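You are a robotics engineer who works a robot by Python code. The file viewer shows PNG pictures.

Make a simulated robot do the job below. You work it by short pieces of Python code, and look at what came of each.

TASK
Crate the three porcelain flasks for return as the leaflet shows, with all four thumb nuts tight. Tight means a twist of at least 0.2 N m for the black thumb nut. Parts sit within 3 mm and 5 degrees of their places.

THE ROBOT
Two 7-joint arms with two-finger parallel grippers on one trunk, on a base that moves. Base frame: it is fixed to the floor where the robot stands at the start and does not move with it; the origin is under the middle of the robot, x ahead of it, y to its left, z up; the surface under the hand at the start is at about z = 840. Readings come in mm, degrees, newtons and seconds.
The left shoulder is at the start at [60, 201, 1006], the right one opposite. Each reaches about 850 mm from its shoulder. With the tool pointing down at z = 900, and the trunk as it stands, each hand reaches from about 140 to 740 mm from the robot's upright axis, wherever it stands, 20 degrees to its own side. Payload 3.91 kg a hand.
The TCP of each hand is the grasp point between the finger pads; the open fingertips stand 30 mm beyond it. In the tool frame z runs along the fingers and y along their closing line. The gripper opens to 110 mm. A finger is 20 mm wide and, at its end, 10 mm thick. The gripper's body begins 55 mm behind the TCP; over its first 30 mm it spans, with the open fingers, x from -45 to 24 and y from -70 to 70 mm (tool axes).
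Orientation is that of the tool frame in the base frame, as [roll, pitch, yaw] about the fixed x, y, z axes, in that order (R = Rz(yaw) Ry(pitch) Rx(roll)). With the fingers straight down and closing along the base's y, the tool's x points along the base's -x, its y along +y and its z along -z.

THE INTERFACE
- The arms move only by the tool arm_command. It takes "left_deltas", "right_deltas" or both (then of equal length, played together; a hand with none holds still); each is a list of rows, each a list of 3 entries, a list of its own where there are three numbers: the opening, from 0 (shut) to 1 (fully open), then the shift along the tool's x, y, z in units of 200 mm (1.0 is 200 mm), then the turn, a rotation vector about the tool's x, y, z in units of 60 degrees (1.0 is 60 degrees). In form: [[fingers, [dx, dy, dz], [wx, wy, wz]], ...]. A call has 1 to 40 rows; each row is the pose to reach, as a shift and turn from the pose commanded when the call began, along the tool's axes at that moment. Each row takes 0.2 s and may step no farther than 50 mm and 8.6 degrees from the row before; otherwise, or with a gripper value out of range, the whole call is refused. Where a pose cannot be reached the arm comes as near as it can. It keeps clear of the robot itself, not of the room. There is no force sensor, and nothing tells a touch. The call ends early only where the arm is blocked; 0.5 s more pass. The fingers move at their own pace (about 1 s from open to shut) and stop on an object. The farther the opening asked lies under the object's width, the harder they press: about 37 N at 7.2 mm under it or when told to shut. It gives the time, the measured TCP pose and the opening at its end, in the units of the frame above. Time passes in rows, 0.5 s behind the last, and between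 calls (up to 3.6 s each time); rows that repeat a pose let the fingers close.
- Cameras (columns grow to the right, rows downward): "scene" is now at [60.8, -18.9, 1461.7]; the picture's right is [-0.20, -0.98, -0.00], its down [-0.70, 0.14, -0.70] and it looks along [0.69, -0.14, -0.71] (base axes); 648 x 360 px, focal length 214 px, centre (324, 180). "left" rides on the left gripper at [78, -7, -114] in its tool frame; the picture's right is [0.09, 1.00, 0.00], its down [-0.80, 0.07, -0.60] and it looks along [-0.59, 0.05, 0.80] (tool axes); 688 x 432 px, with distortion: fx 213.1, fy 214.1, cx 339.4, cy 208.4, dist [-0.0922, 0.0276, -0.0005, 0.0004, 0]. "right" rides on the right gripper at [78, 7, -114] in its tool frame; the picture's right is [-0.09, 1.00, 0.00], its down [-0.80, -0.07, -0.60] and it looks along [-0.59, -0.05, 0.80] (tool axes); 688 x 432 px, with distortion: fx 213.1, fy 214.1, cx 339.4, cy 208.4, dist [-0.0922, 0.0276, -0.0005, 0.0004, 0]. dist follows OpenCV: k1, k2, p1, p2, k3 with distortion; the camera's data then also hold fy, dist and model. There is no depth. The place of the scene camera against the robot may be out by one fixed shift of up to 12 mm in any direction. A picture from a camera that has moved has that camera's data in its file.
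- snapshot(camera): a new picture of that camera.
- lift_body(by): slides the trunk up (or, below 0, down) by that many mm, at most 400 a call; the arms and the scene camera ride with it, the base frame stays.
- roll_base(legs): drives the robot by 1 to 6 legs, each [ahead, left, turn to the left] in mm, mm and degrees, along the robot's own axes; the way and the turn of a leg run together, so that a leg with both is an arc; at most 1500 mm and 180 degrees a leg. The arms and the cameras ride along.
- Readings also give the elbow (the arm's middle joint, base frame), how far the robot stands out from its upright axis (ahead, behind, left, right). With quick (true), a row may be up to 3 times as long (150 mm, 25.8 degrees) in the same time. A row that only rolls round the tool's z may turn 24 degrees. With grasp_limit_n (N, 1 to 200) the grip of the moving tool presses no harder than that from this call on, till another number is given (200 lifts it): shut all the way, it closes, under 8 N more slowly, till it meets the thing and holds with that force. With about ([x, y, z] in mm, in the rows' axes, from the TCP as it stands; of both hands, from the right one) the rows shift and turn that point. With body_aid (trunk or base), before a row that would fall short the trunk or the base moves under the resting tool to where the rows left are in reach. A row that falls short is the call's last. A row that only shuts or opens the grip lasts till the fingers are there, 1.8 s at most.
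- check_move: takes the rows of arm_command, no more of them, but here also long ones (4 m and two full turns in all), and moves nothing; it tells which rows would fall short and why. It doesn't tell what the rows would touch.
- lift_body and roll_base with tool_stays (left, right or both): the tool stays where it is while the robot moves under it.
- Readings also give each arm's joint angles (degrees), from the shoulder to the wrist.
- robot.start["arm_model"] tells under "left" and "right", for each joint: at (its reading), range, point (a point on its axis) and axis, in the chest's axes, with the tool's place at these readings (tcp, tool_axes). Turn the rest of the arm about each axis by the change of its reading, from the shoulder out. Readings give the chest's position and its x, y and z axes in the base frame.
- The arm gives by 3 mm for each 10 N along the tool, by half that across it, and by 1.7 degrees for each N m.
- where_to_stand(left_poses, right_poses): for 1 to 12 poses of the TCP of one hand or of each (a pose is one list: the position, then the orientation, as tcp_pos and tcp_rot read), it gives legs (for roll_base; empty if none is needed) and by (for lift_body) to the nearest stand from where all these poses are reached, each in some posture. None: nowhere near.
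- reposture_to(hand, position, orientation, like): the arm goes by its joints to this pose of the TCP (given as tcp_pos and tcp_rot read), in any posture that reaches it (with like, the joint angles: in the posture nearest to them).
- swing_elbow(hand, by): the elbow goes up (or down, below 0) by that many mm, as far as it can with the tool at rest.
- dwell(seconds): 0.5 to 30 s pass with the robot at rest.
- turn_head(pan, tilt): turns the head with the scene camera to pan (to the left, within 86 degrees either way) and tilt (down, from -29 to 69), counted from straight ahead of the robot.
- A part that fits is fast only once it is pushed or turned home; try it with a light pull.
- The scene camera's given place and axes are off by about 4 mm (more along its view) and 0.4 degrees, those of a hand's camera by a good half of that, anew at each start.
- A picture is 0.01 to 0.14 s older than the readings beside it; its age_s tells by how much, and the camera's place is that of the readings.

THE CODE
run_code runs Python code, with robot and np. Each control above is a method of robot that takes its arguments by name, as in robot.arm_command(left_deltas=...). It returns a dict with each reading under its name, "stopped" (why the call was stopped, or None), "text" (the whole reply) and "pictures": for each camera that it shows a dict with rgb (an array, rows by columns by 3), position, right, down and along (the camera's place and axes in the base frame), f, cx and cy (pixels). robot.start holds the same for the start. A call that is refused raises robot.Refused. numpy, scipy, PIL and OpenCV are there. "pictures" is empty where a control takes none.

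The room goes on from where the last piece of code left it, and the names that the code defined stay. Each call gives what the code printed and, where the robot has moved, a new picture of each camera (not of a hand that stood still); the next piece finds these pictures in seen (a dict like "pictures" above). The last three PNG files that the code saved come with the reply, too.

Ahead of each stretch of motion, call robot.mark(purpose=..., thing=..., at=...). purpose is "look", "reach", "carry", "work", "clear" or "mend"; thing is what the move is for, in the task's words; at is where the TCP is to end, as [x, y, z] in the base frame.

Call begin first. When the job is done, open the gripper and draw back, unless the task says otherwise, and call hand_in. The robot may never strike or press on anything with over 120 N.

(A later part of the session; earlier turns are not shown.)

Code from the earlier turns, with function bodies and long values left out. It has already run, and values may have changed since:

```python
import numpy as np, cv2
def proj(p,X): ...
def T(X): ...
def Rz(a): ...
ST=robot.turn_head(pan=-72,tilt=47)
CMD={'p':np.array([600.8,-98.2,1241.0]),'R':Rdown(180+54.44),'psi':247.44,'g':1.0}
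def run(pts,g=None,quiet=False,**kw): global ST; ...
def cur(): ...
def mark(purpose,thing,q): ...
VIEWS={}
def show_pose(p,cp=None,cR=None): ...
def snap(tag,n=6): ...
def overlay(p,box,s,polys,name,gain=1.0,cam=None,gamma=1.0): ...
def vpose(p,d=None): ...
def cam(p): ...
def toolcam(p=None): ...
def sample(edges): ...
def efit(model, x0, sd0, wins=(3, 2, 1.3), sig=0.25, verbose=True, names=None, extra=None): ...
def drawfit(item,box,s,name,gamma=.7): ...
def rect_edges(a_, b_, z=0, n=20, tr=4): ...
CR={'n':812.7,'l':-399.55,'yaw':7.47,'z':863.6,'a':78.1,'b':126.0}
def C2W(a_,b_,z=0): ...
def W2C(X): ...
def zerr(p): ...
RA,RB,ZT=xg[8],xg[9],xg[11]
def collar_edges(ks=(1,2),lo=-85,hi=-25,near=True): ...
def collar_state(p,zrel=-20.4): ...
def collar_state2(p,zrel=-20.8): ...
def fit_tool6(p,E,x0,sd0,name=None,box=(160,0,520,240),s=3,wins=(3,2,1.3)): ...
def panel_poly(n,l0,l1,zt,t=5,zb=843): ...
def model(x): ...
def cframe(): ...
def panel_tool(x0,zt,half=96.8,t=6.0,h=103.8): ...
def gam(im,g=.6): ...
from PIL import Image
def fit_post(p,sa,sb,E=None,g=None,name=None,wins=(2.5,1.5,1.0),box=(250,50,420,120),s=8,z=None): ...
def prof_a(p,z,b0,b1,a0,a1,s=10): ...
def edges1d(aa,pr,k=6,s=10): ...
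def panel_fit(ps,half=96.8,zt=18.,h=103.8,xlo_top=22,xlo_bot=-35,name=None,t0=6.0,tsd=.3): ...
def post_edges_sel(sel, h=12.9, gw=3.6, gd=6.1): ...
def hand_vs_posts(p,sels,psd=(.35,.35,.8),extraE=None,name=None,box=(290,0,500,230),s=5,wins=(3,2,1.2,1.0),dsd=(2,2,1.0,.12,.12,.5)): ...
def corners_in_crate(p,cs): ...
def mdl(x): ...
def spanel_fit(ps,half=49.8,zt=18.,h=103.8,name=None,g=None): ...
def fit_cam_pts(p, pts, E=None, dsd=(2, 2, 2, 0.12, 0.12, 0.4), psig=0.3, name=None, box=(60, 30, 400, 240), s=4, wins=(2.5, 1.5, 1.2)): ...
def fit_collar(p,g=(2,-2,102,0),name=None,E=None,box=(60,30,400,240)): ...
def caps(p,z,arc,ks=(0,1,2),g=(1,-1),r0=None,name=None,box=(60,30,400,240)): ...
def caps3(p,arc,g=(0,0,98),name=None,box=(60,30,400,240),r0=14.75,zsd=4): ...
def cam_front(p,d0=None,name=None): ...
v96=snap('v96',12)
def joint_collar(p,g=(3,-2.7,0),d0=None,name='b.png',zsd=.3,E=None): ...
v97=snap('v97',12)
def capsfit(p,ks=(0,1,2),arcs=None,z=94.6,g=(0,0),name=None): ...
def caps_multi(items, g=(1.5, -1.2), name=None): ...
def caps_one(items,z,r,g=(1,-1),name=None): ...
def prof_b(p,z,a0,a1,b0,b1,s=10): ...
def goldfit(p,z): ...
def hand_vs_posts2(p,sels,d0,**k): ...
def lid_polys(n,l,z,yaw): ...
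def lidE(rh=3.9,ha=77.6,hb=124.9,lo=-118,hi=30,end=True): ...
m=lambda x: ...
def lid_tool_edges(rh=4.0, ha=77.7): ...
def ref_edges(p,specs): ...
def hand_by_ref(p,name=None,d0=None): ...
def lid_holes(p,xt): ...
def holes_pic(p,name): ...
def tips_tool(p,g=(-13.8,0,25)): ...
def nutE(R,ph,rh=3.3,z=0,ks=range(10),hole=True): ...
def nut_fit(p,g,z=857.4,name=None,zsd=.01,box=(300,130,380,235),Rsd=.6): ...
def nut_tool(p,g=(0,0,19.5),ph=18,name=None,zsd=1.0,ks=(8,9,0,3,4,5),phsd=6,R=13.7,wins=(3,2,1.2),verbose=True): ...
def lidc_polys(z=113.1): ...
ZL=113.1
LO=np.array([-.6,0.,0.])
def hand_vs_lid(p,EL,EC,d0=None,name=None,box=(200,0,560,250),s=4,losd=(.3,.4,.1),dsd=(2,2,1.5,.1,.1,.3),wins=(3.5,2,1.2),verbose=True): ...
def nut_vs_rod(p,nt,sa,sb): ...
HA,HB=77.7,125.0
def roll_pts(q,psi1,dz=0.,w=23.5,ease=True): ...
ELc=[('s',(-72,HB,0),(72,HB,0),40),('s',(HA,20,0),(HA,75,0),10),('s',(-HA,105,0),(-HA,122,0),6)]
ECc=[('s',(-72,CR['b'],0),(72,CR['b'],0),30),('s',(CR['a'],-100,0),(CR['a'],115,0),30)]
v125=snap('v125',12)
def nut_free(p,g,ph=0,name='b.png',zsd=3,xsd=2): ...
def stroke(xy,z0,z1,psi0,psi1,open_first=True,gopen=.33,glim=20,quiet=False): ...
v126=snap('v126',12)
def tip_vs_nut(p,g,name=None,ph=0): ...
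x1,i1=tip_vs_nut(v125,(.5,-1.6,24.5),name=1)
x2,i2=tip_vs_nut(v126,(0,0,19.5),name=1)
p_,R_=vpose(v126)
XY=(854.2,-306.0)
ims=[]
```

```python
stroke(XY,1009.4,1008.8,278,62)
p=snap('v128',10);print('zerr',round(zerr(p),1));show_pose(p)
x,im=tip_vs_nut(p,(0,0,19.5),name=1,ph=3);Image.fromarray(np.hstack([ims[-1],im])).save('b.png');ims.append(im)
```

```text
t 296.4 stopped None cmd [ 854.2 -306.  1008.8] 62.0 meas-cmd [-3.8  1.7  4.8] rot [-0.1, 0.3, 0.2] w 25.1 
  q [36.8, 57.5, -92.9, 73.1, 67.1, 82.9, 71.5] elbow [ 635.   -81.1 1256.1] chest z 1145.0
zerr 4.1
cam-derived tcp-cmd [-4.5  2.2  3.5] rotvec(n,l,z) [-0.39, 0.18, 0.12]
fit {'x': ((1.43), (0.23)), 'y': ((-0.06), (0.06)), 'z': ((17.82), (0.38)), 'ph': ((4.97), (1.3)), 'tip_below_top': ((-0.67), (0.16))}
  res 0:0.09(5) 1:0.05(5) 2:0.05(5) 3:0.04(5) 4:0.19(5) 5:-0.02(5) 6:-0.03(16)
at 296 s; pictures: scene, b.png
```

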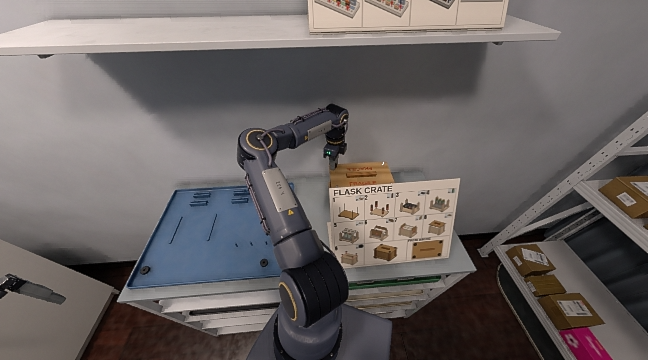

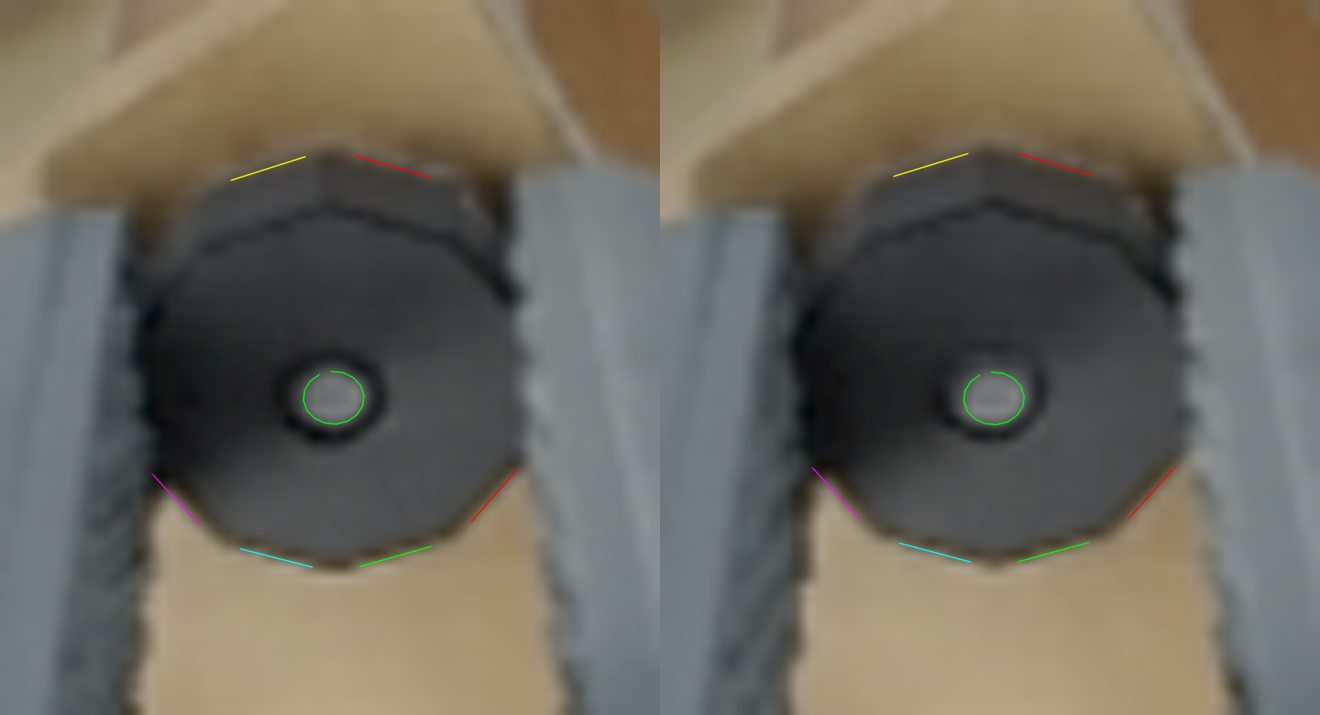

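```python
GM=np.zeros((432,688),np.uint8)
cv2.fillPoly(GM,[np.array([(112,432),(112,370),(168,285),(196,238),(280,230),(292,186),(303,162),(322,158),(356,158),(376,160),(388,180),(402,224),(486,219),(518,262),(588,365),(588,432)])],1)
def vis_edges(p,z=None,n=50):
    z=ZL if z is None else z
    X,Tn,ID=sample(rect_edges(HA,HB,0,n=n));M=Rz(CR['yaw']-13);Xw=X@M.T+C2W(LO[0],LO[1],z);c=cam(p)
    uv=proj(c,Xw);dep=(Xw-c['position'])@np.array(c['along']);rr=np.linalg.norm(Xw-c['position'],axis=1)
    ok=(dep/rr>.45)&(uv[:,0]>4)&(uv[:,0]<683)&(uv[:,1]>4)&(uv[:,1]<427)
    ok[ok]&=GM[uv[ok,1].astype(int),uv[ok,0].astype(int)]==0
    return X[ok],Tn[ok],ID[ok]
def crate_turn(p,name=None):
    X,Tn,ID=vis_edges(p);c=cam(p)
    def m(x):
        M=Rz(CR['yaw']-13+x[2]);return [(c,X@M.T+C2W(x[0],x[1],ZL+x[3]),Tn@M.T,ID)]
    x=efit(m,[.4,-2,-.2,0],[2,2,1,.7],wins=(4,2.5,1.5),verbose=False)
    if name: return x,drawfit(m(x)[0],(100,0,600,260),2,None,gamma=.8)
    return x
def look(tag,ph=0,g=(0,0,18)):
    p=snap(tag,8);x,im=tip_vs_nut(p,g,name=1,ph=ph);xc,im2=crate_turn(p,1)
    hy=np.degrees(np.arctan2(*T(vpose(p)[1][:,0])[[1,0]]))
    print('   psi',CMD['psi'],'lag',round((hy-CMD['psi']+180)%360-180,2),'ph',round(x[3],1),'tip',round(x[4],2),'crate a,b,yaw',np.round(xc[:3],1),'w',ST['right_gripper_width'])
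    return x,xc,np.hstack([cv2.resize(im,(480,520)),im2])
q=cur()
stroke(XY,1008.8,1008.6,278,218)
x,xc,im=look('v129',ph=4);Image.fromarray(im).save('a.png')
```

```text
t 301.7 stopped None cmd [ 854.2 -306.  1008.6] 218.0 meas-cmd [-3.8  1.6  4.6] rot [0.1, -0.2, 0.1] w 25.2 
  q [39.1, 44.1, -72.0, 73.2, 46.6, 70.6, -76.3] elbow [ 615.8 -121.4 1321.9] chest z 1145.0
fit {'x': ((2.01), (0.22)), 'y': ((-0.02), (0.06)), 'z': ((16.86), (0.36)), 'ph': ((4.68), (1.29)), 'tip_below_top': ((-1.23), (0.16))}
  res 0:-0.05(5) 1:0.05(5) 2:0.08(5) 3:0.04(5) 4:0.07(5) 5:0.07(5) 6:-0.02(16)
   psi 218.0 lag 0.09 ph 4.7 tip -1.23 crate a,b,yaw [ 1.4 -2.  -0.3] w 25.2
at 302 s; pictures: scene, right, a.png
```

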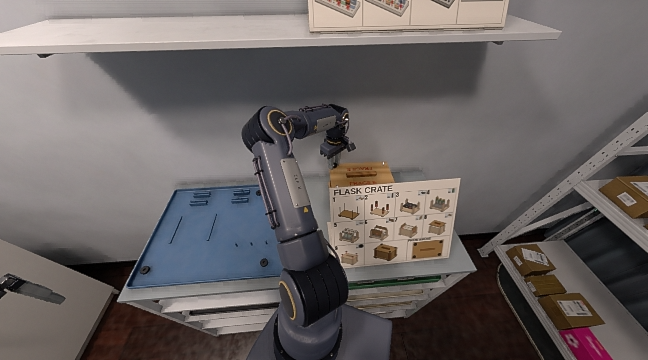

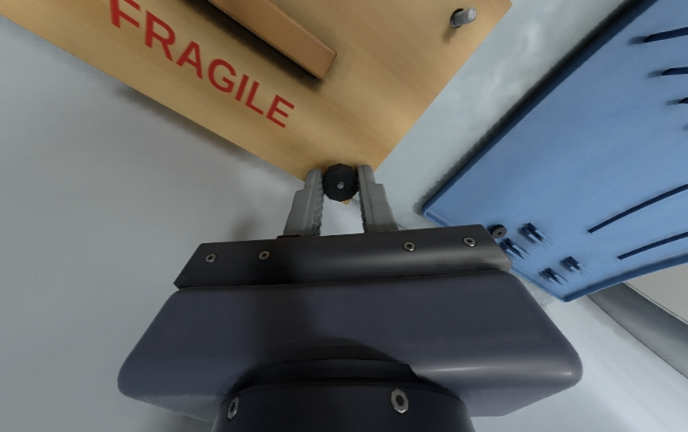

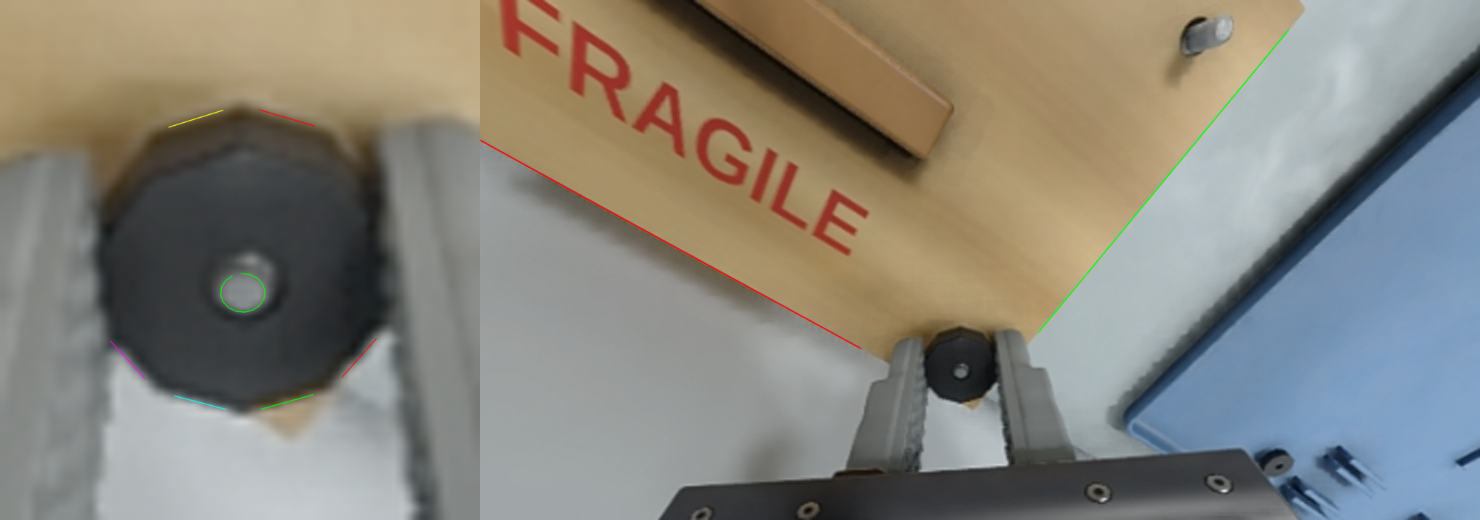

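```python
def finish(psi_end,ph0,yaw0,step=30,tag='vf'):
    k=0;ph=ph0
    while CMD['psi']>psi_end+1:
        q=cur();run(roll_pts(q,max(psi_end,q[3]-step),w=16,ease=False),g=0.,quiet=True)
        x,xc,im=look(tag+str(k),ph=ph);k+=1
        hy=np.degrees(np.arctan2(*T(vpose(VIEWS[tag+str(k-1)])[1][:,0])[[1,0]]));lag=(hy-CMD['psi']+180)%360-180
        if abs(x[3]-ph)>4 or lag>.6 or abs(xc[2]-yaw0)>1.0: print('resistance');return True,x,xc,im
        ph=x[3]
    return False,x,xc,im
hit,x,xc,im=finish(62,4.7,-.3,tag='v130_');Image.fromarray(im).save('a.png')
```

```text
fit {'x': ((2.12), (0.22)), 'y': ((-0.0), (0.06)), 'z': ((16.67), (0.38)), 'ph': ((3.88), (1.3)), 'tip_below_top': ((-1.26), (0.17))}
  res 0:-0.01(5) 1:-0.04(5) 2:0.06(5) 3:0.49(4) 4:0.08(5) 5:0.06(5) 6:-0.05(14)
   psi 188.0 lag 0.02 ph 3.9 tip -1.26 crate a,b,yaw [ 0.2 -1.5 -0.7] w 25.1
fit {'x': ((2.19), (0.23)), 'y': ((-0.04), (0.06)), 'z': ((16.55), (0.39)), 'ph': ((4.84), (1.39)), 'tip_below_top': ((-1.32), (0.18))}
  res 0:-0.04(5) 1:-0.03(5) 2:0.13(4) 3:0.23(4) 4:0.06(5) 5:0.09(5) 6:-0.06(14)
   psi 158.0 lag 0.09 ph 4.8 tip -1.32 crate a,b,yaw [ 0.3 -1.  -0.6] w 25.1
fit {'x': ((2.2), (0.22)), 'y': ((0.02), (0.06)), 'z': ((16.49), (0.36)), 'ph': ((4.63), (1.28)), 'tip_below_top': ((-1.44), (0.19))}
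  res 0:-0.00(5) 1:0.14(5) 2:0.05(5) 3:0.02(5) 4:0.16(5) 5:0.01(5) 6:0.06(12)
   psi 128.0 lag 0.06 ph 4.6 tip -1.44 crate a,b,yaw [-2.  -1.  -1.5] w 25.1
resistance
at 304 s; pictures: scene, right, a.png
```

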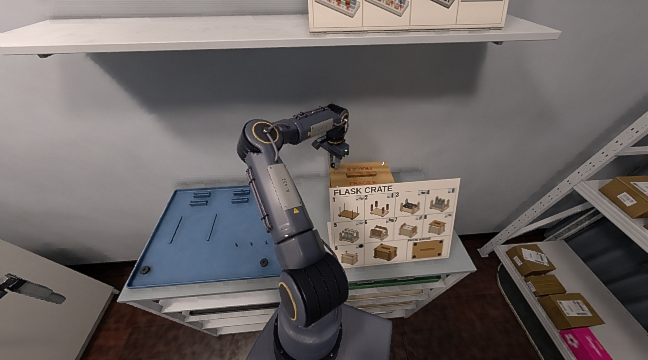

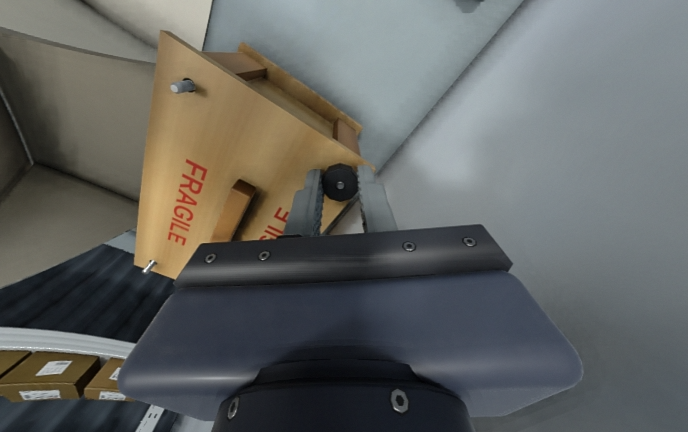

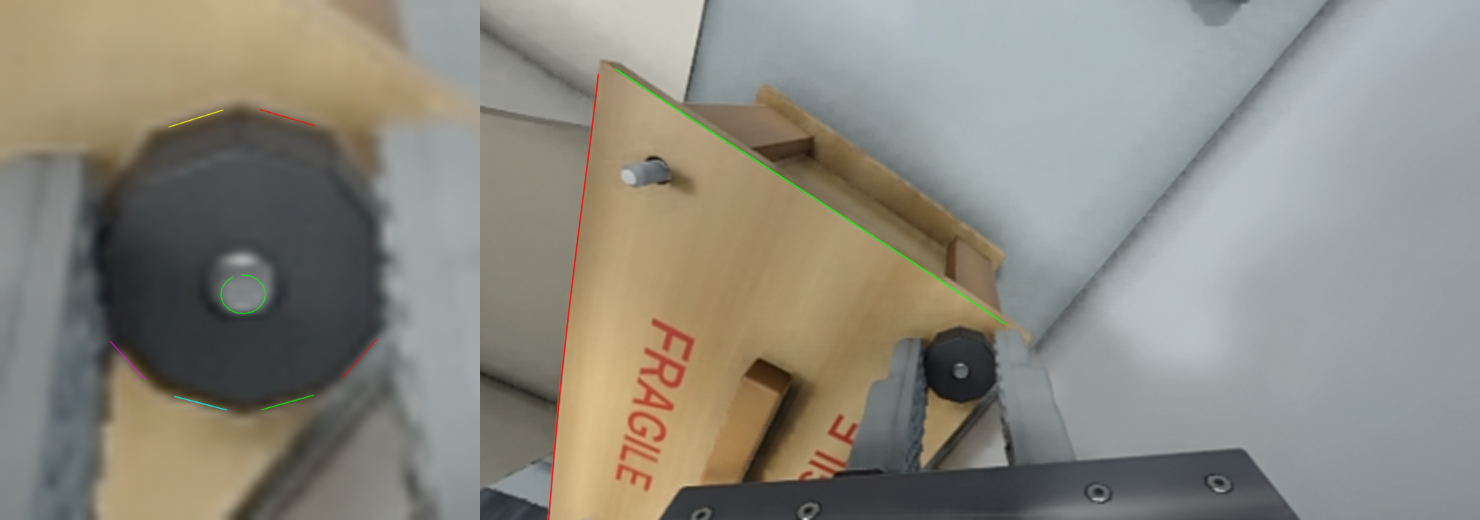

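```python
def finish(psi_end,ph0,yaw0=-.5,step=30,tag='vf',ytol=2.):
    k=0;ph=ph0
    while CMD['psi']>psi_end+1:
        q=cur();nxt=q[3]-step if q[3]-step>psi_end+8 else psi_end
        run(roll_pts(q,nxt,w=20,ease=False),g=0.,quiet=True)
        x,xc,im=look(tag+str(k),ph=ph);k+=1
        hy=np.degrees(np.arctan2(*T(vpose(VIEWS[tag+str(k-1)])[1][:,0])[[1,0]]));lag=(hy-CMD['psi']+180)%360-180
        if abs(x[3]-ph)>4 or lag>.6 or abs(xc[2]-yaw0)>ytol: print('resistance');return True,x,xc,im
        ph=x[3]
    return False,x,xc,im
hit,x,xc,im=finish(62,4.6,tag='v131_');Image.fromarray(im).save('a.png')
```

```text
fit {'x': ((1.87), (0.23)), 'y': ((0.02), (0.07)), 'z': ((17.13), (0.37)), 'ph': ((4.61), (1.3)), 'tip_below_top': ((-1.52), (0.2))}
  res 0:-0.00(5) 1:0.03(5) 2:0.14(5) 3:0.01(5) 4:0.23(5) 5:-0.02(5) 6:0.09(8)
   psi 98.0 lag 0.17 ph 4.6 tip -1.52 crate a,b,yaw [-0.3 -2.4 -0.2] w 25.1
fit {'x': ((1.7), (0.22)), 'y': ((-0.03), (0.06)), 'z': ((17.27), (0.38)), 'ph': ((4.77), (1.38)), 'tip_below_top': ((-1.39), (0.17))}
  res 0:0.09(5) 1:0.04(5) 2:0.11(5) 3:-0.13(5) 4:0.21(5) 5:-0.02(5) 6:-0.08(14)
   psi 62.0 lag 0.14 ph 4.8 tip -1.39 crate a,b,yaw [ 0.3 -1.4 -0.5] w 25.1
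at 306 s; pictures: scene, right, a.png
```

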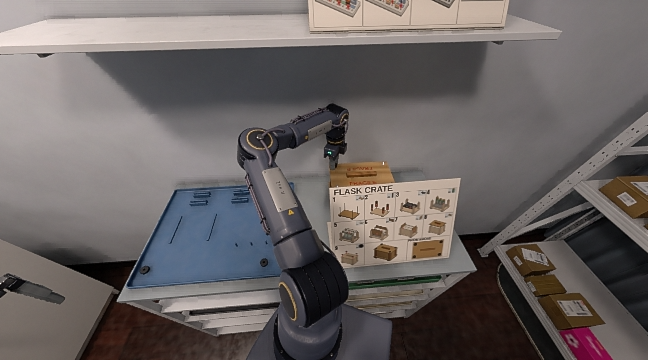

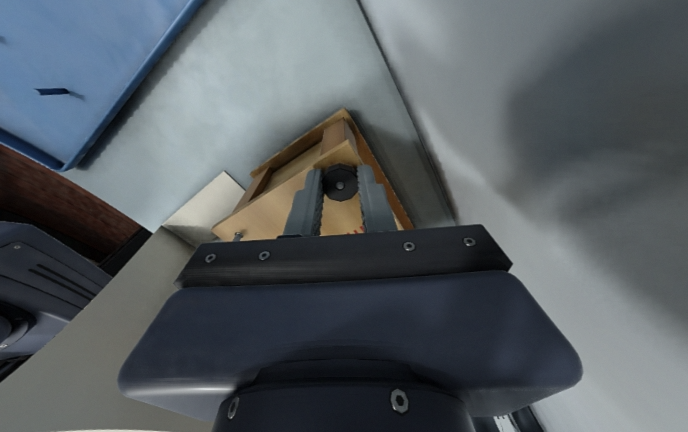

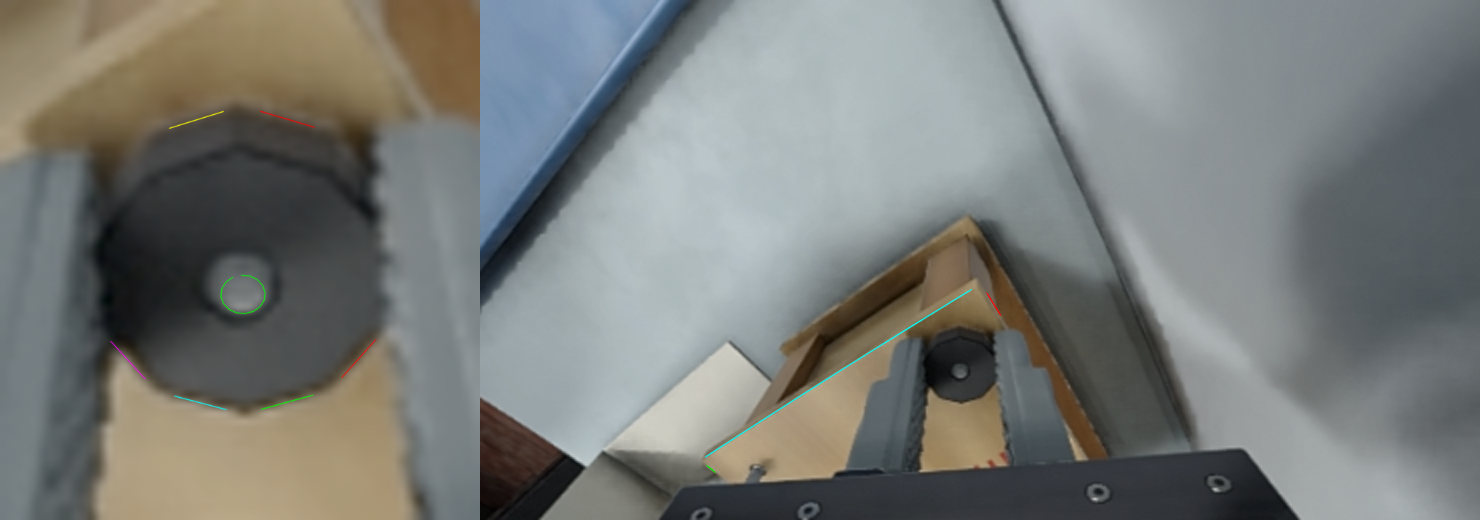

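```python
stroke(XY,1008.4,1008.2,278,236)
x,xc,im=look('v132',ph=4.7)
hit=abs(x[3]-4.7)>5
if not hit: hit,x,xc,im=finish(62,x[3],step=44,tag='v133_')
Image.fromarray(im).save('a.png')
```

```text
t 310.8 stopped None cmd [ 854.2 -306.  1008.2] 236.0 meas-cmd [-5.9  2.4  4.1] rot [0.1, -0.1, -0.1] w 23.6 
  q [39.9, 42.8, -69.3, 73.1, 44.3, 69.5, -93.0] elbow [ 613.1 -126.3 1328.8] chest z 1144.9
fit {'x': ((2.26), (0.21)), 'y': ((-0.03), (0.06)), 'z': ((17.18), (0.36)), 'ph': ((-1.71), (1.33)), 'tip_below_top': ((-1.4), (0.18))}
  res 0:-0.06(5) 1:0.01(5) 2:0.14(5) 3:0.10(5) 4:0.09(5) 5:0.07(5) 6:-0.07(16)
   psi 236.0 lag -0.18 ph -1.7 tip -1.4 crate a,b,yaw [ 0.7 -1.7 -0.1] w 23.6
at 311 s; pictures: scene, right, a.png
```

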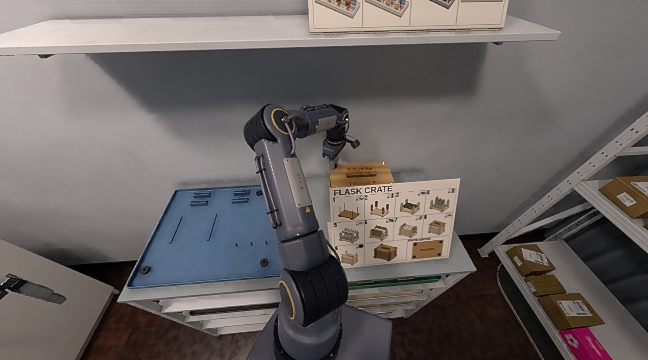

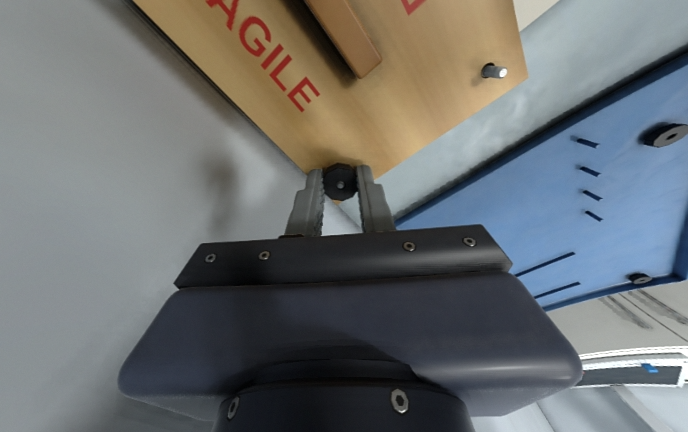

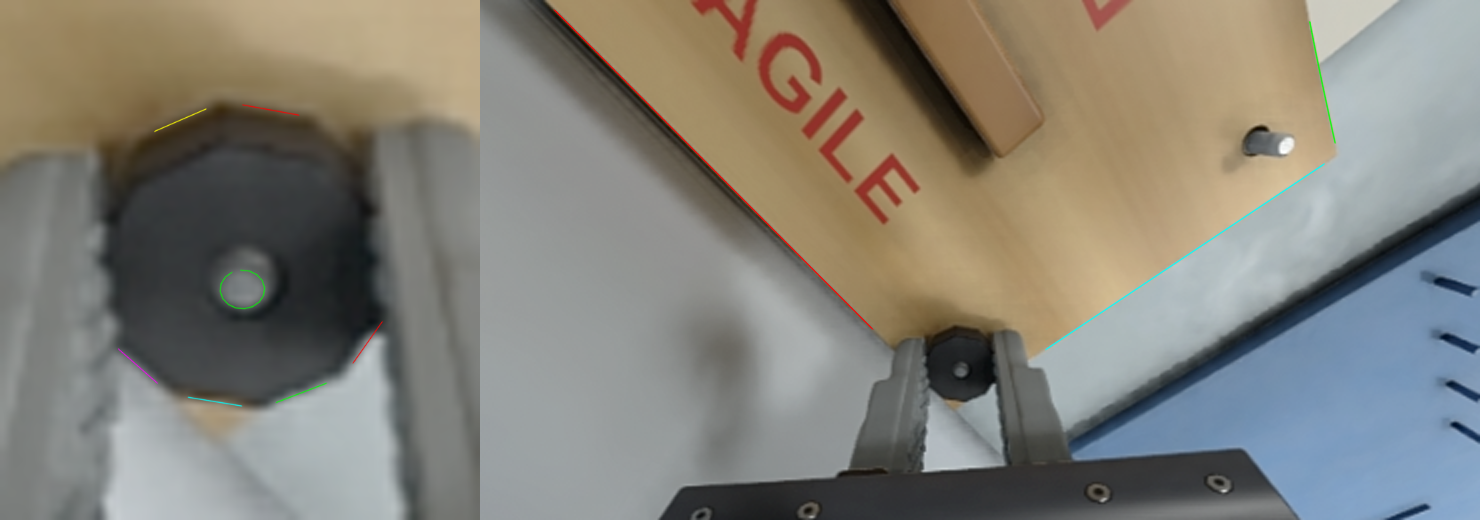

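```python
q=cur();run(roll_pts(q,216,w=20,ease=False),g=0.)
x,xc,im=look('v134',ph=-1.7);Image.fromarray(im).save('a.png')
```

```text
t 311.5 stopped None cmd [ 854.2 -306.  1008.2] 216.0 meas-cmd [-5.8  2.3  4. ] rot [0.2, 0.1, 0.4] w 23.6 
  q [39.2, 44.0, -71.7, 73.2, 46.7, 70.4, -74.7] elbow [ 612.2 -121.5 1322.9] chest z 1144.9
fit {'x': ((2.25), (0.21)), 'y': ((-0.0), (0.06)), 'z': ((17.24), (0.35)), 'ph': ((-2.29), (1.34)), 'tip_below_top': ((-1.71), (0.17))}
  res 0:0.12(5) 1:-0.04(5) 2:0.11(5) 3:0.01(5) 4:0.05(5) 5:0.07(5) 6:0.04(15)
   psi 216.0 lag 0.33 ph -2.3 tip -1.71 crate a,b,yaw [-0.  -2.1 -0.3] w 23.6
at 311 s; pictures: scene, right, a.png
```

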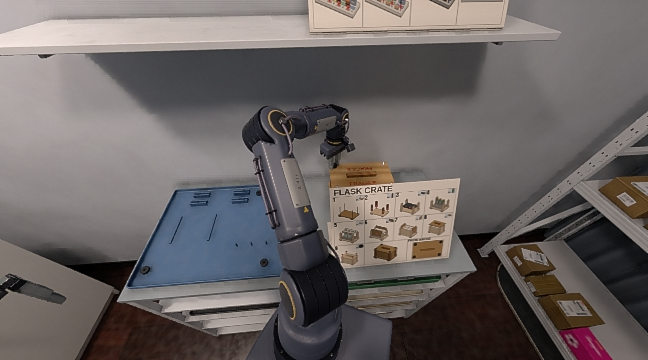

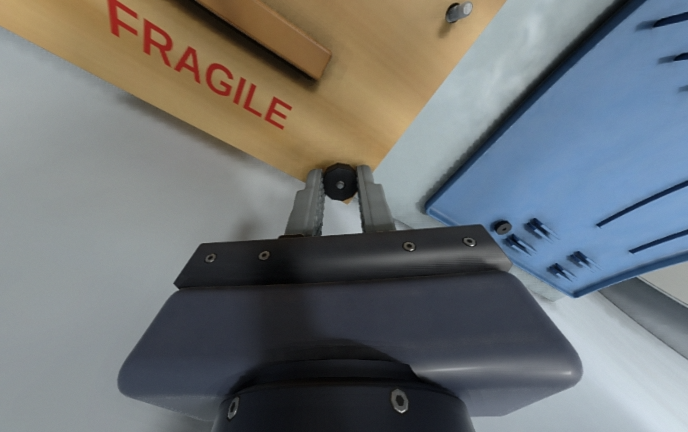

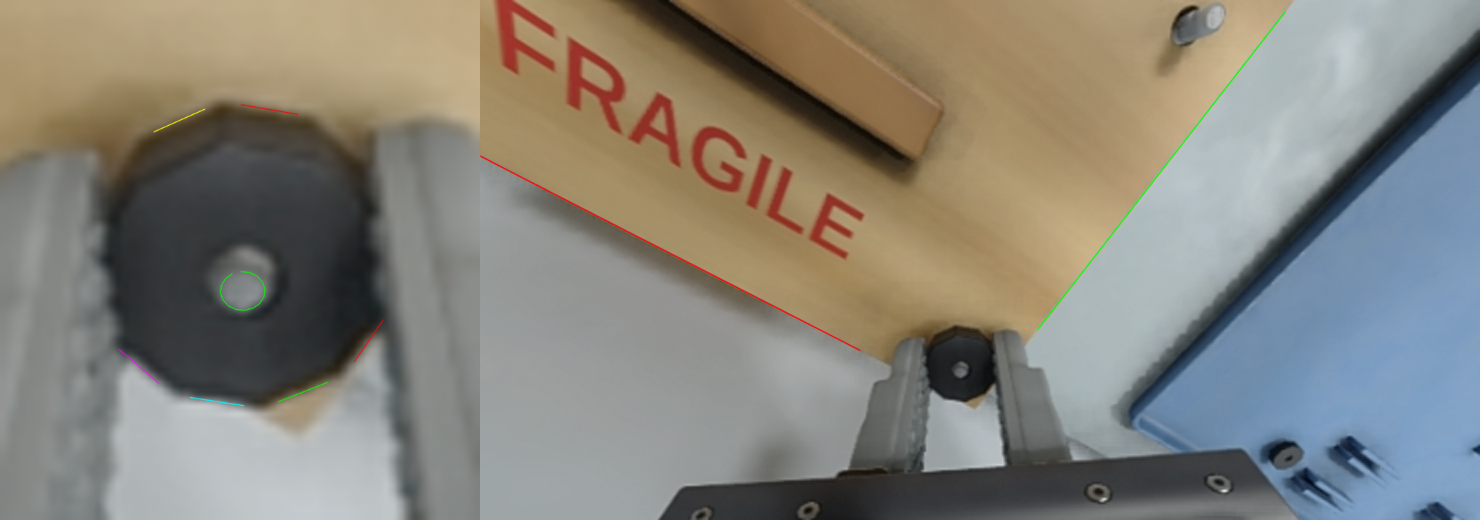

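```python
hit,x,xc,im=finish(62,-2.3,step=30,tag='v135_')
Image.fromarray(im).save('a.png')
```

```text
fit {'x': ((2.29), (0.21)), 'y': ((-0.08), (0.06)), 'z': ((17.17), (0.36)), 'ph': ((-3.21), (1.27)), 'tip_below_top': ((-1.91), (0.17))}
  res 0:0.03(5) 1:0.00(5) 2:0.08(5) 3:0.18(5) 4:0.04(5) 5:0.11(5) 6:0.01(13)
   psi 186.0 lag 0.16 ph -3.2 tip -1.91 crate a,b,yaw [-0.8 -1.3 -0.7] w 23.6
fit {'x': ((2.4), (0.22)), 'y': ((-0.07), (0.06)), 'z': ((16.87), (0.39)), 'ph': ((-2.33), (1.35)), 'tip_below_top': ((-1.59), (0.2))}
  res 0:-0.07(5) 1:-0.08(5) 2:0.15(5) 3:0.18(5) 4:0.06(5) 5:0.07(5) 6:0.01(14)
   psi 156.0 lag 0.18 ph -2.3 tip -1.59 crate a,b,yaw [-0.4 -0.8 -0.5] w 23.6
fit {'x': ((2.33), (0.22)), 'y': ((-0.05), (0.07)), 'z': ((17.01), (0.38)), 'ph': ((-3.35), (1.34)), 'tip_below_top': ((-1.82), (0.18))}
  res 0:0.12(4) 1:0.06(5) 2:0.08(5) 3:-0.02(5) 4:0.04(5) 5:0.06(5) 6:0.12(14)
   psi 126.0 lag 0.08 ph -3.3 tip -1.82 crate a,b,yaw [-2.3 -1.2 -1.5] w 23.6
fit {'x': ((1.98), (0.19)), 'y': ((-0.09), (0.07)), 'z': ((17.63), (0.32)), 'ph': ((-3.72), (1.34)), 'tip_below_top': ((-1.9), (0.2))}
  res 0:0.02(5) 1:0.05(5) 2:0.14(5) 3:0.01(5) 4:0.09(5) 5:0.02(5) 6:0.07(11)
   psi 96.0 lag 0.11 ph -3.7 tip -1.9 crate a,b,yaw [-1.3 -1.9 -0.5] w 23.6
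fit {'x': ((1.92), (0.2)), 'y': ((-0.07), (0.07)), 'z': ((17.6), (0.33)), 'ph': ((-3.02), (1.32)), 'tip_below_top': ((-1.61), (0.18))}
  res 0:0.11(4) 1:0.05(5) 2:0.16(5) 3:0.00(5) 4:0.06(5) 5:0.04(5) 6:0.03(11)
   psi 62.0 lag 0.05 ph -3.0 tip -1.61 crate a,b,yaw [ 0.3 -1.1 -0.4] w 23.6
at 315 s; pictures: scene, right, a.png
```

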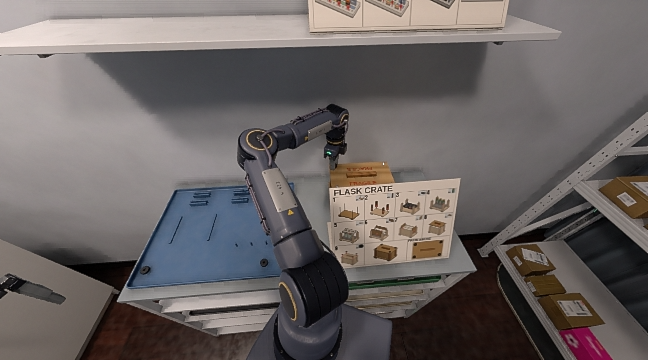

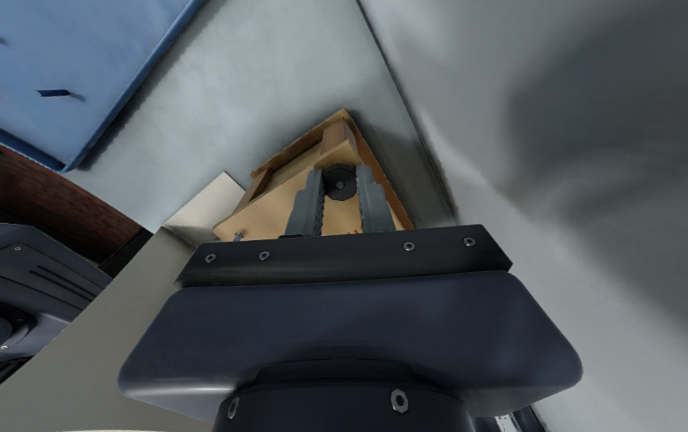

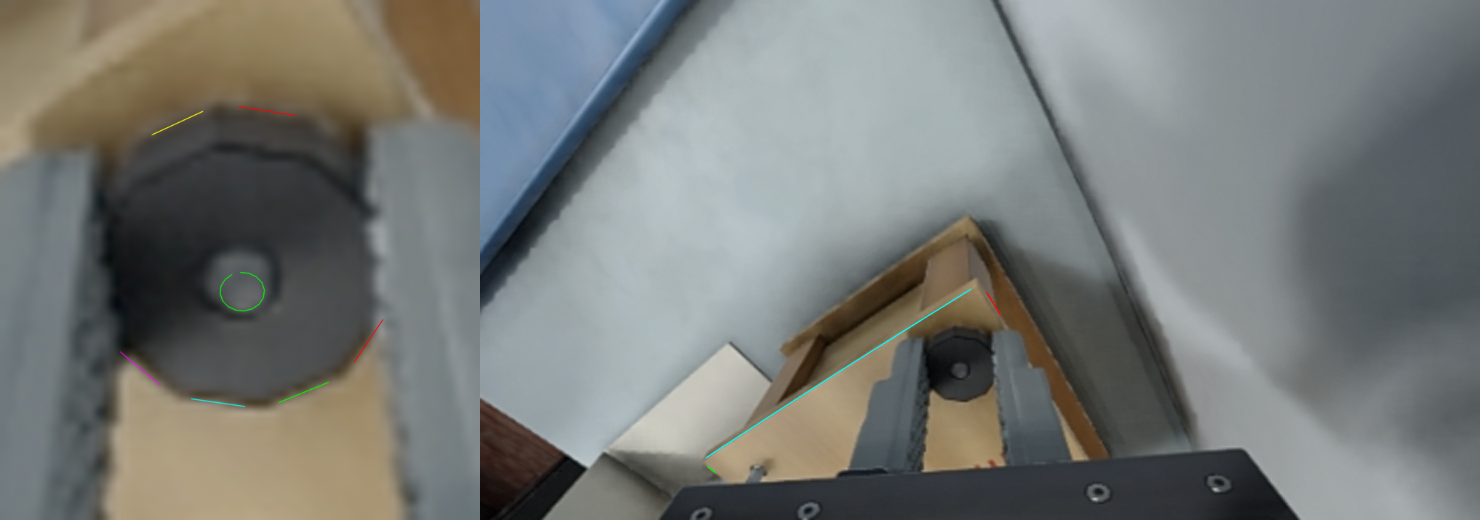

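```python
stroke(XY,1008.2,1008.2,278,250,glim=14)
x,xc,im=look('v136',ph=-3)
hit,x,xc,im=finish(62,x[3],step=45,tag='v137_')
Image.fromarray(im).save('a.png')
```

```text
t 320.3 stopped None cmd [ 854.2 -306.  1008.2] 250.0 meas-cmd [-4.6  3.1  2.5] rot [-0.1, -0.2, -0.1] w 24.6 
  q [40.4, 41.9, -67.2, 73.1, 42.4, 68.6, -106.0] elbow [ 613.1 -133.  1332.3] chest z 1144.7
fit {'x': ((2.95), (0.22)), 'y': ((-0.0), (0.06)), 'z': ((16.74), (0.37)), 'ph': ((-3.99), (1.31)), 'tip_below_top': ((-1.85), (0.2))}
  res 0:-0.10(5) 1:0.04(5) 2:0.08(5) 3:0.14(5) 4:0.08(5) 5:0.09(5) 6:-0.14(16)
   psi 250.0 lag -0.08 ph -4.0 tip -1.85 crate a,b,yaw [ 0.2 -1.9 -0.4] w 24.6
fit {'x': ((2.89), (0.21)), 'y': ((0.03), (0.06)), 'z': ((16.97), (0.36)), 'ph': ((-3.0), (1.29)), 'tip_below_top': ((-2.1), (0.19))}
  res 0:-0.01(5) 1:0.09(5) 2:0.06(5) 3:0.06(5) 4:0.08(5) 5:0.06(5) 6:-0.02(13)
   psi 205.0 lag 0.07 ph -3.0 tip -2.1 crate a,b,yaw [ 0.6 -1.2 -0.4] w 25.1
fit {'x': ((3.12), (0.22)), 'y': ((-0.08), (0.07)), 'z': ((16.48), (0.39)), 'ph': ((-2.97), (1.27)), 'tip_below_top': ((-2.4), (0.19))}
  res 0:0.08(4) 1:-0.07(5) 2:0.02(4) 3:0.20(5) 4:0.05(5) 5:0.07(5) 6:0.06(11)
   psi 160.0 lag 0.11 ph -3.0 tip -2.4 crate a,b,yaw [ 1.  -1.2 -0.1] w 25.1
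fit {'x': ((2.65), (0.22)), 'y': ((-0.02), (0.08)), 'z': ((17.04), (0.38)), 'ph': ((-5.97), (1.36)), 'tip_below_top': ((-2.38), (0.2))}
  res 0:0.24(4) 1:0.04(5) 2:-0.01(5) 3:0.03(5) 4:0.10(5) 5:0.02(5) 6:0.15(12)
   psi 115.0 lag 0.58 ph -6.0 tip -2.38 crate a,b,yaw [ 1.2 -1.3 -0.1] w 25.0
fit {'x': ((2.23), (0.35)), 'y': ((0.24), (0.12)), 'z': ((18.36), (0.58)), 'ph': ((-37.35), (1.39)), 'tip_below_top': ((-5.24), (0.33))}
  res 0:-0.05(3) 1:-1.00(1) 2:-0.27(3) 3:0.30(1) 4:-0.29(5) 5:-0.25(2) 6:-0.02(6)
   psi 62.0 lag 0.38 ph -37.3 tip -5.24 crate a,b,yaw [ 1.6 -1.1 -0.5] w 25.5
resistance
at 325 s; pictures: scene, a.png
```

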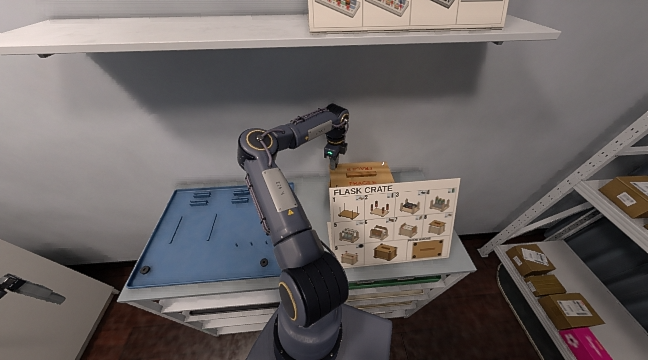

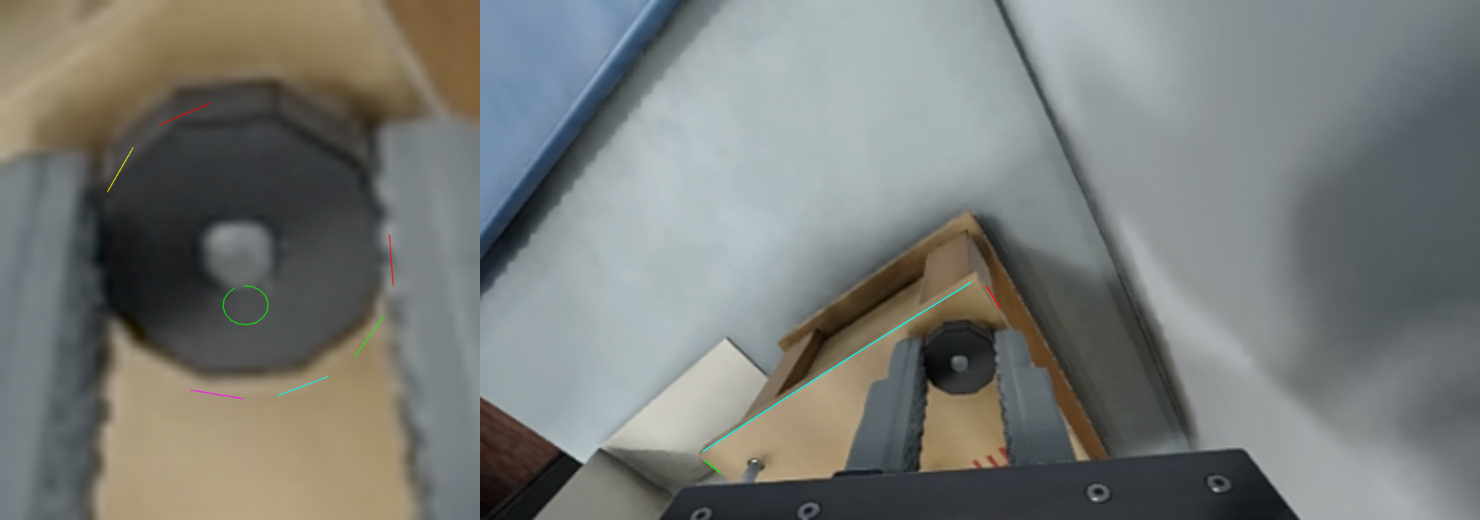

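```python
print(CMD if 'CMD' in globals() else None)
print(cur())
p=robot.snapshot(camera='right')
from PIL import Image
Image.fromarray(p['pictures']['right']['rgb']).resize((1376,864),Image.LANCZOS).save('r.png')
print(p['text'])
```

```text
{'p': array([ 763.5, -490.3, 1008.2]), 'R': array([[ 0.7,  0.8,  0. ],
       [ 0.8, -0.7, -0. ],
       [ 0. ,  0. , -1. ]]), 'psi': 62.0, 'g': 0.0}
[ 854.2 -306.  1008.2   62. ]
taken
at 325 s; pictures: r.png
```

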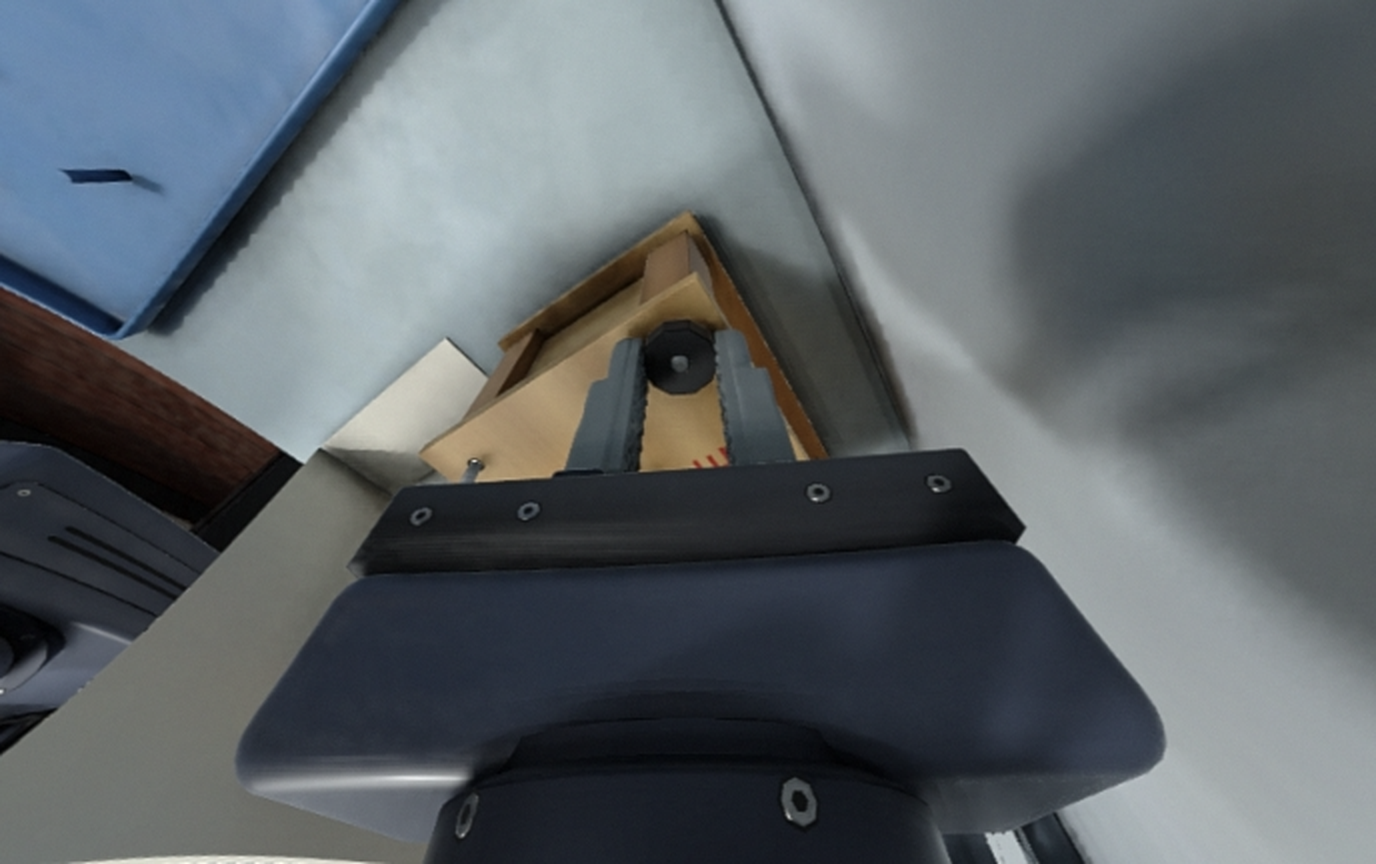

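```python
keys=list(VIEWS.keys())[-16:]
for k in keys:
    p=VIEWS[k]
    hy=np.degrees(np.arctan2(*T(vpose(p)[1][:,0])[[1,0]]))
    cy=np.degrees(np.arctan2(*T(p['cR'][:,0])[[1,0]]))
    print(k,round(cy%360,1),'lag',round((hy-cy+180)%360-180,2),'w',p['st'].get('right_gripper_width'),np.round(T(vpose(p)[0]),1),np.round(T(p['cp']),1),p['st'].get('right_joints',p['st'].get('right_joint_angles')))
print({k:v for k,v in ST.items() if k not in('pictures','text')})
```

```text
v130_1 158.0 lag 0.09 w 25.1 [ 850.6 -303.5 1012.3] [ 854.2 -306.  1008.6] None
v130_2 128.0 lag 0.06 w 25.1 [ 849.8 -303.6 1011.9] [ 854.2 -306.  1008.6] None
v131_0 98.0 lag 0.17 w 25.1 [ 849.4 -303.9 1011.5] [ 854.2 -306.  1008.6] None
v131_1 62.0 lag 0.14 w 25.1 [ 849.2 -303.7 1011.7] [ 854.2 -306.  1008.6] None
v132 236.0 lag -0.18 w 23.6 [ 850.1 -303.  1012.9] [ 854.2 -306.  1008.2] None
v134 216.0 lag 0.33 w 23.6 [ 849.9 -303.4 1012.2] [ 854.2 -306.  1008.2] None
v135_0 186.0 lag 0.16 w 23.6 [ 849.4 -303.3 1012.5] [ 854.2 -306.  1008.2] None
v135_1 156.0 lag 0.18 w 23.6 [ 850.  -303.3 1012.3] [ 854.2 -306.  1008.2] None
v135_2 126.0 lag 0.08 w 23.6 [ 850.  -304.  1012.1] [ 854.2 -306.  1008.2] None
v135_3 96.0 lag 0.11 w 23.6 [ 849.2 -303.6 1012.2] [ 854.2 -306.  1008.2] None
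v135_4 62.0 lag 0.05 w 23.6 [ 848.8 -303.4 1012.2] [ 854.2 -306.  1008.2] None
v136 250.0 lag -0.08 w 24.6 [ 850.6 -302.7 1010.9] [ 854.2 -306.  1008.2] None
v137_0 205.0 lag 0.07 w 25.1 [ 851.3 -302.5 1011.5] [ 854.2 -306.  1008.2] None
v137_1 160.0 lag 0.11 w 25.1 [ 851.3 -303.3 1010.8] [ 854.2 -306.  1008.2] None
v137_2 115.0 lag 0.58 w 25.0 [ 851.  -303.5 1010.6] [ 854.2 -306.  1008.2] None
v137_3 62.0 lag 0.38 w 25.5 [ 849.5 -305.4 1013. ] [ 854.2 -306.  1008.2] None
{'stopped': None, 't': 325.2, 'left_tcp_pos': [326.2, 170.8, 1238.1], 'left_tcp_rot': [179.9, -0.1, -125.8], 'left_gripper_width': 109.9, 'left_joint angles': [-37.2, 28.9, -4.0, 74.9, -14.7, 87.7, 35.7], 'left_elbow': [28.9, 70.1, 1456.1], 'right_tcp_pos': [759.3, -489.6, 1013.3], 'right_tcp_rot': [179.9, 0.4, 49.4], 'right_gripper_width': 25.5, 'right_joint angles': [37.0, 57.7, -93.3, 73.1, 67.5, 83.1, 70.9], 'right_elbow': [600.0, -220.6, 1256.4], "right joints allow a turn about the tool's z of": [100.0, -270.0], 'trunk travel left (down, up)': [-589.0, 1.0], 'robot x, y, heading': [88.6, -204.6, 54.6], 'stands out': [498.0, 287.0, 297.0, 767.0], 'chest position': [89.7, -205.0, 1145.2], 'chest axes': [[0.5846, 0.8114, -0.0014], [-0.8114, 0.5846, 0.0009], [0.0016, 0.0006, 1.0]], 'head pan, tilt': [-72.0, 47.1]}
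at 325 s; pictures: none, as the robot has not moved
```

```python
mark('work','thumb nut',np.r_[XY,1008.2])
stroke(XY,1008.2,1008.2,116,96,glim=28)
x,xc,im=look('v140',ph=0)
Image.fromarray(im).save('a.png')
print(ST['right_tcp_rot'],ST['right_joint angles'])
```

```text
t 328.7 stopped None cmd [ 854.2 -306.  1008.2] 96.0 meas-cmd [-3.3  1.7  3.1] rot [0.2, 0.0, 0.7] w 24.4 
  q [37.2, 54.8, -88.8, 72.8, 63.3, 80.4, 38.1] elbow [ 630.4  -86.3 1274.2] chest z 1146.2
fit {'x': ((1.57), (0.2)), 'y': ((0.04), (0.12)), 'z': ((17.92), (0.31)), 'ph': ((-10.2), (9.78)), 'tip_below_top': ((0.37), (0.31))}
  res 0:- 1:- 2:1.28(1) 3:- 4:0.06(2) 5:0.16(1) 6:-0.06(13)
   psi 96.0 lag 0.73 ph -10.2 tip 0.37 crate a,b,yaw [ 1.2 -0.7 -0.3] w 24.4
[-179.8, 0.0, 83.7] [37.2, 54.8, -88.8, 72.8, 63.3, 80.4, 38.1]
at 329 s; pictures: scene, right, a.png
```

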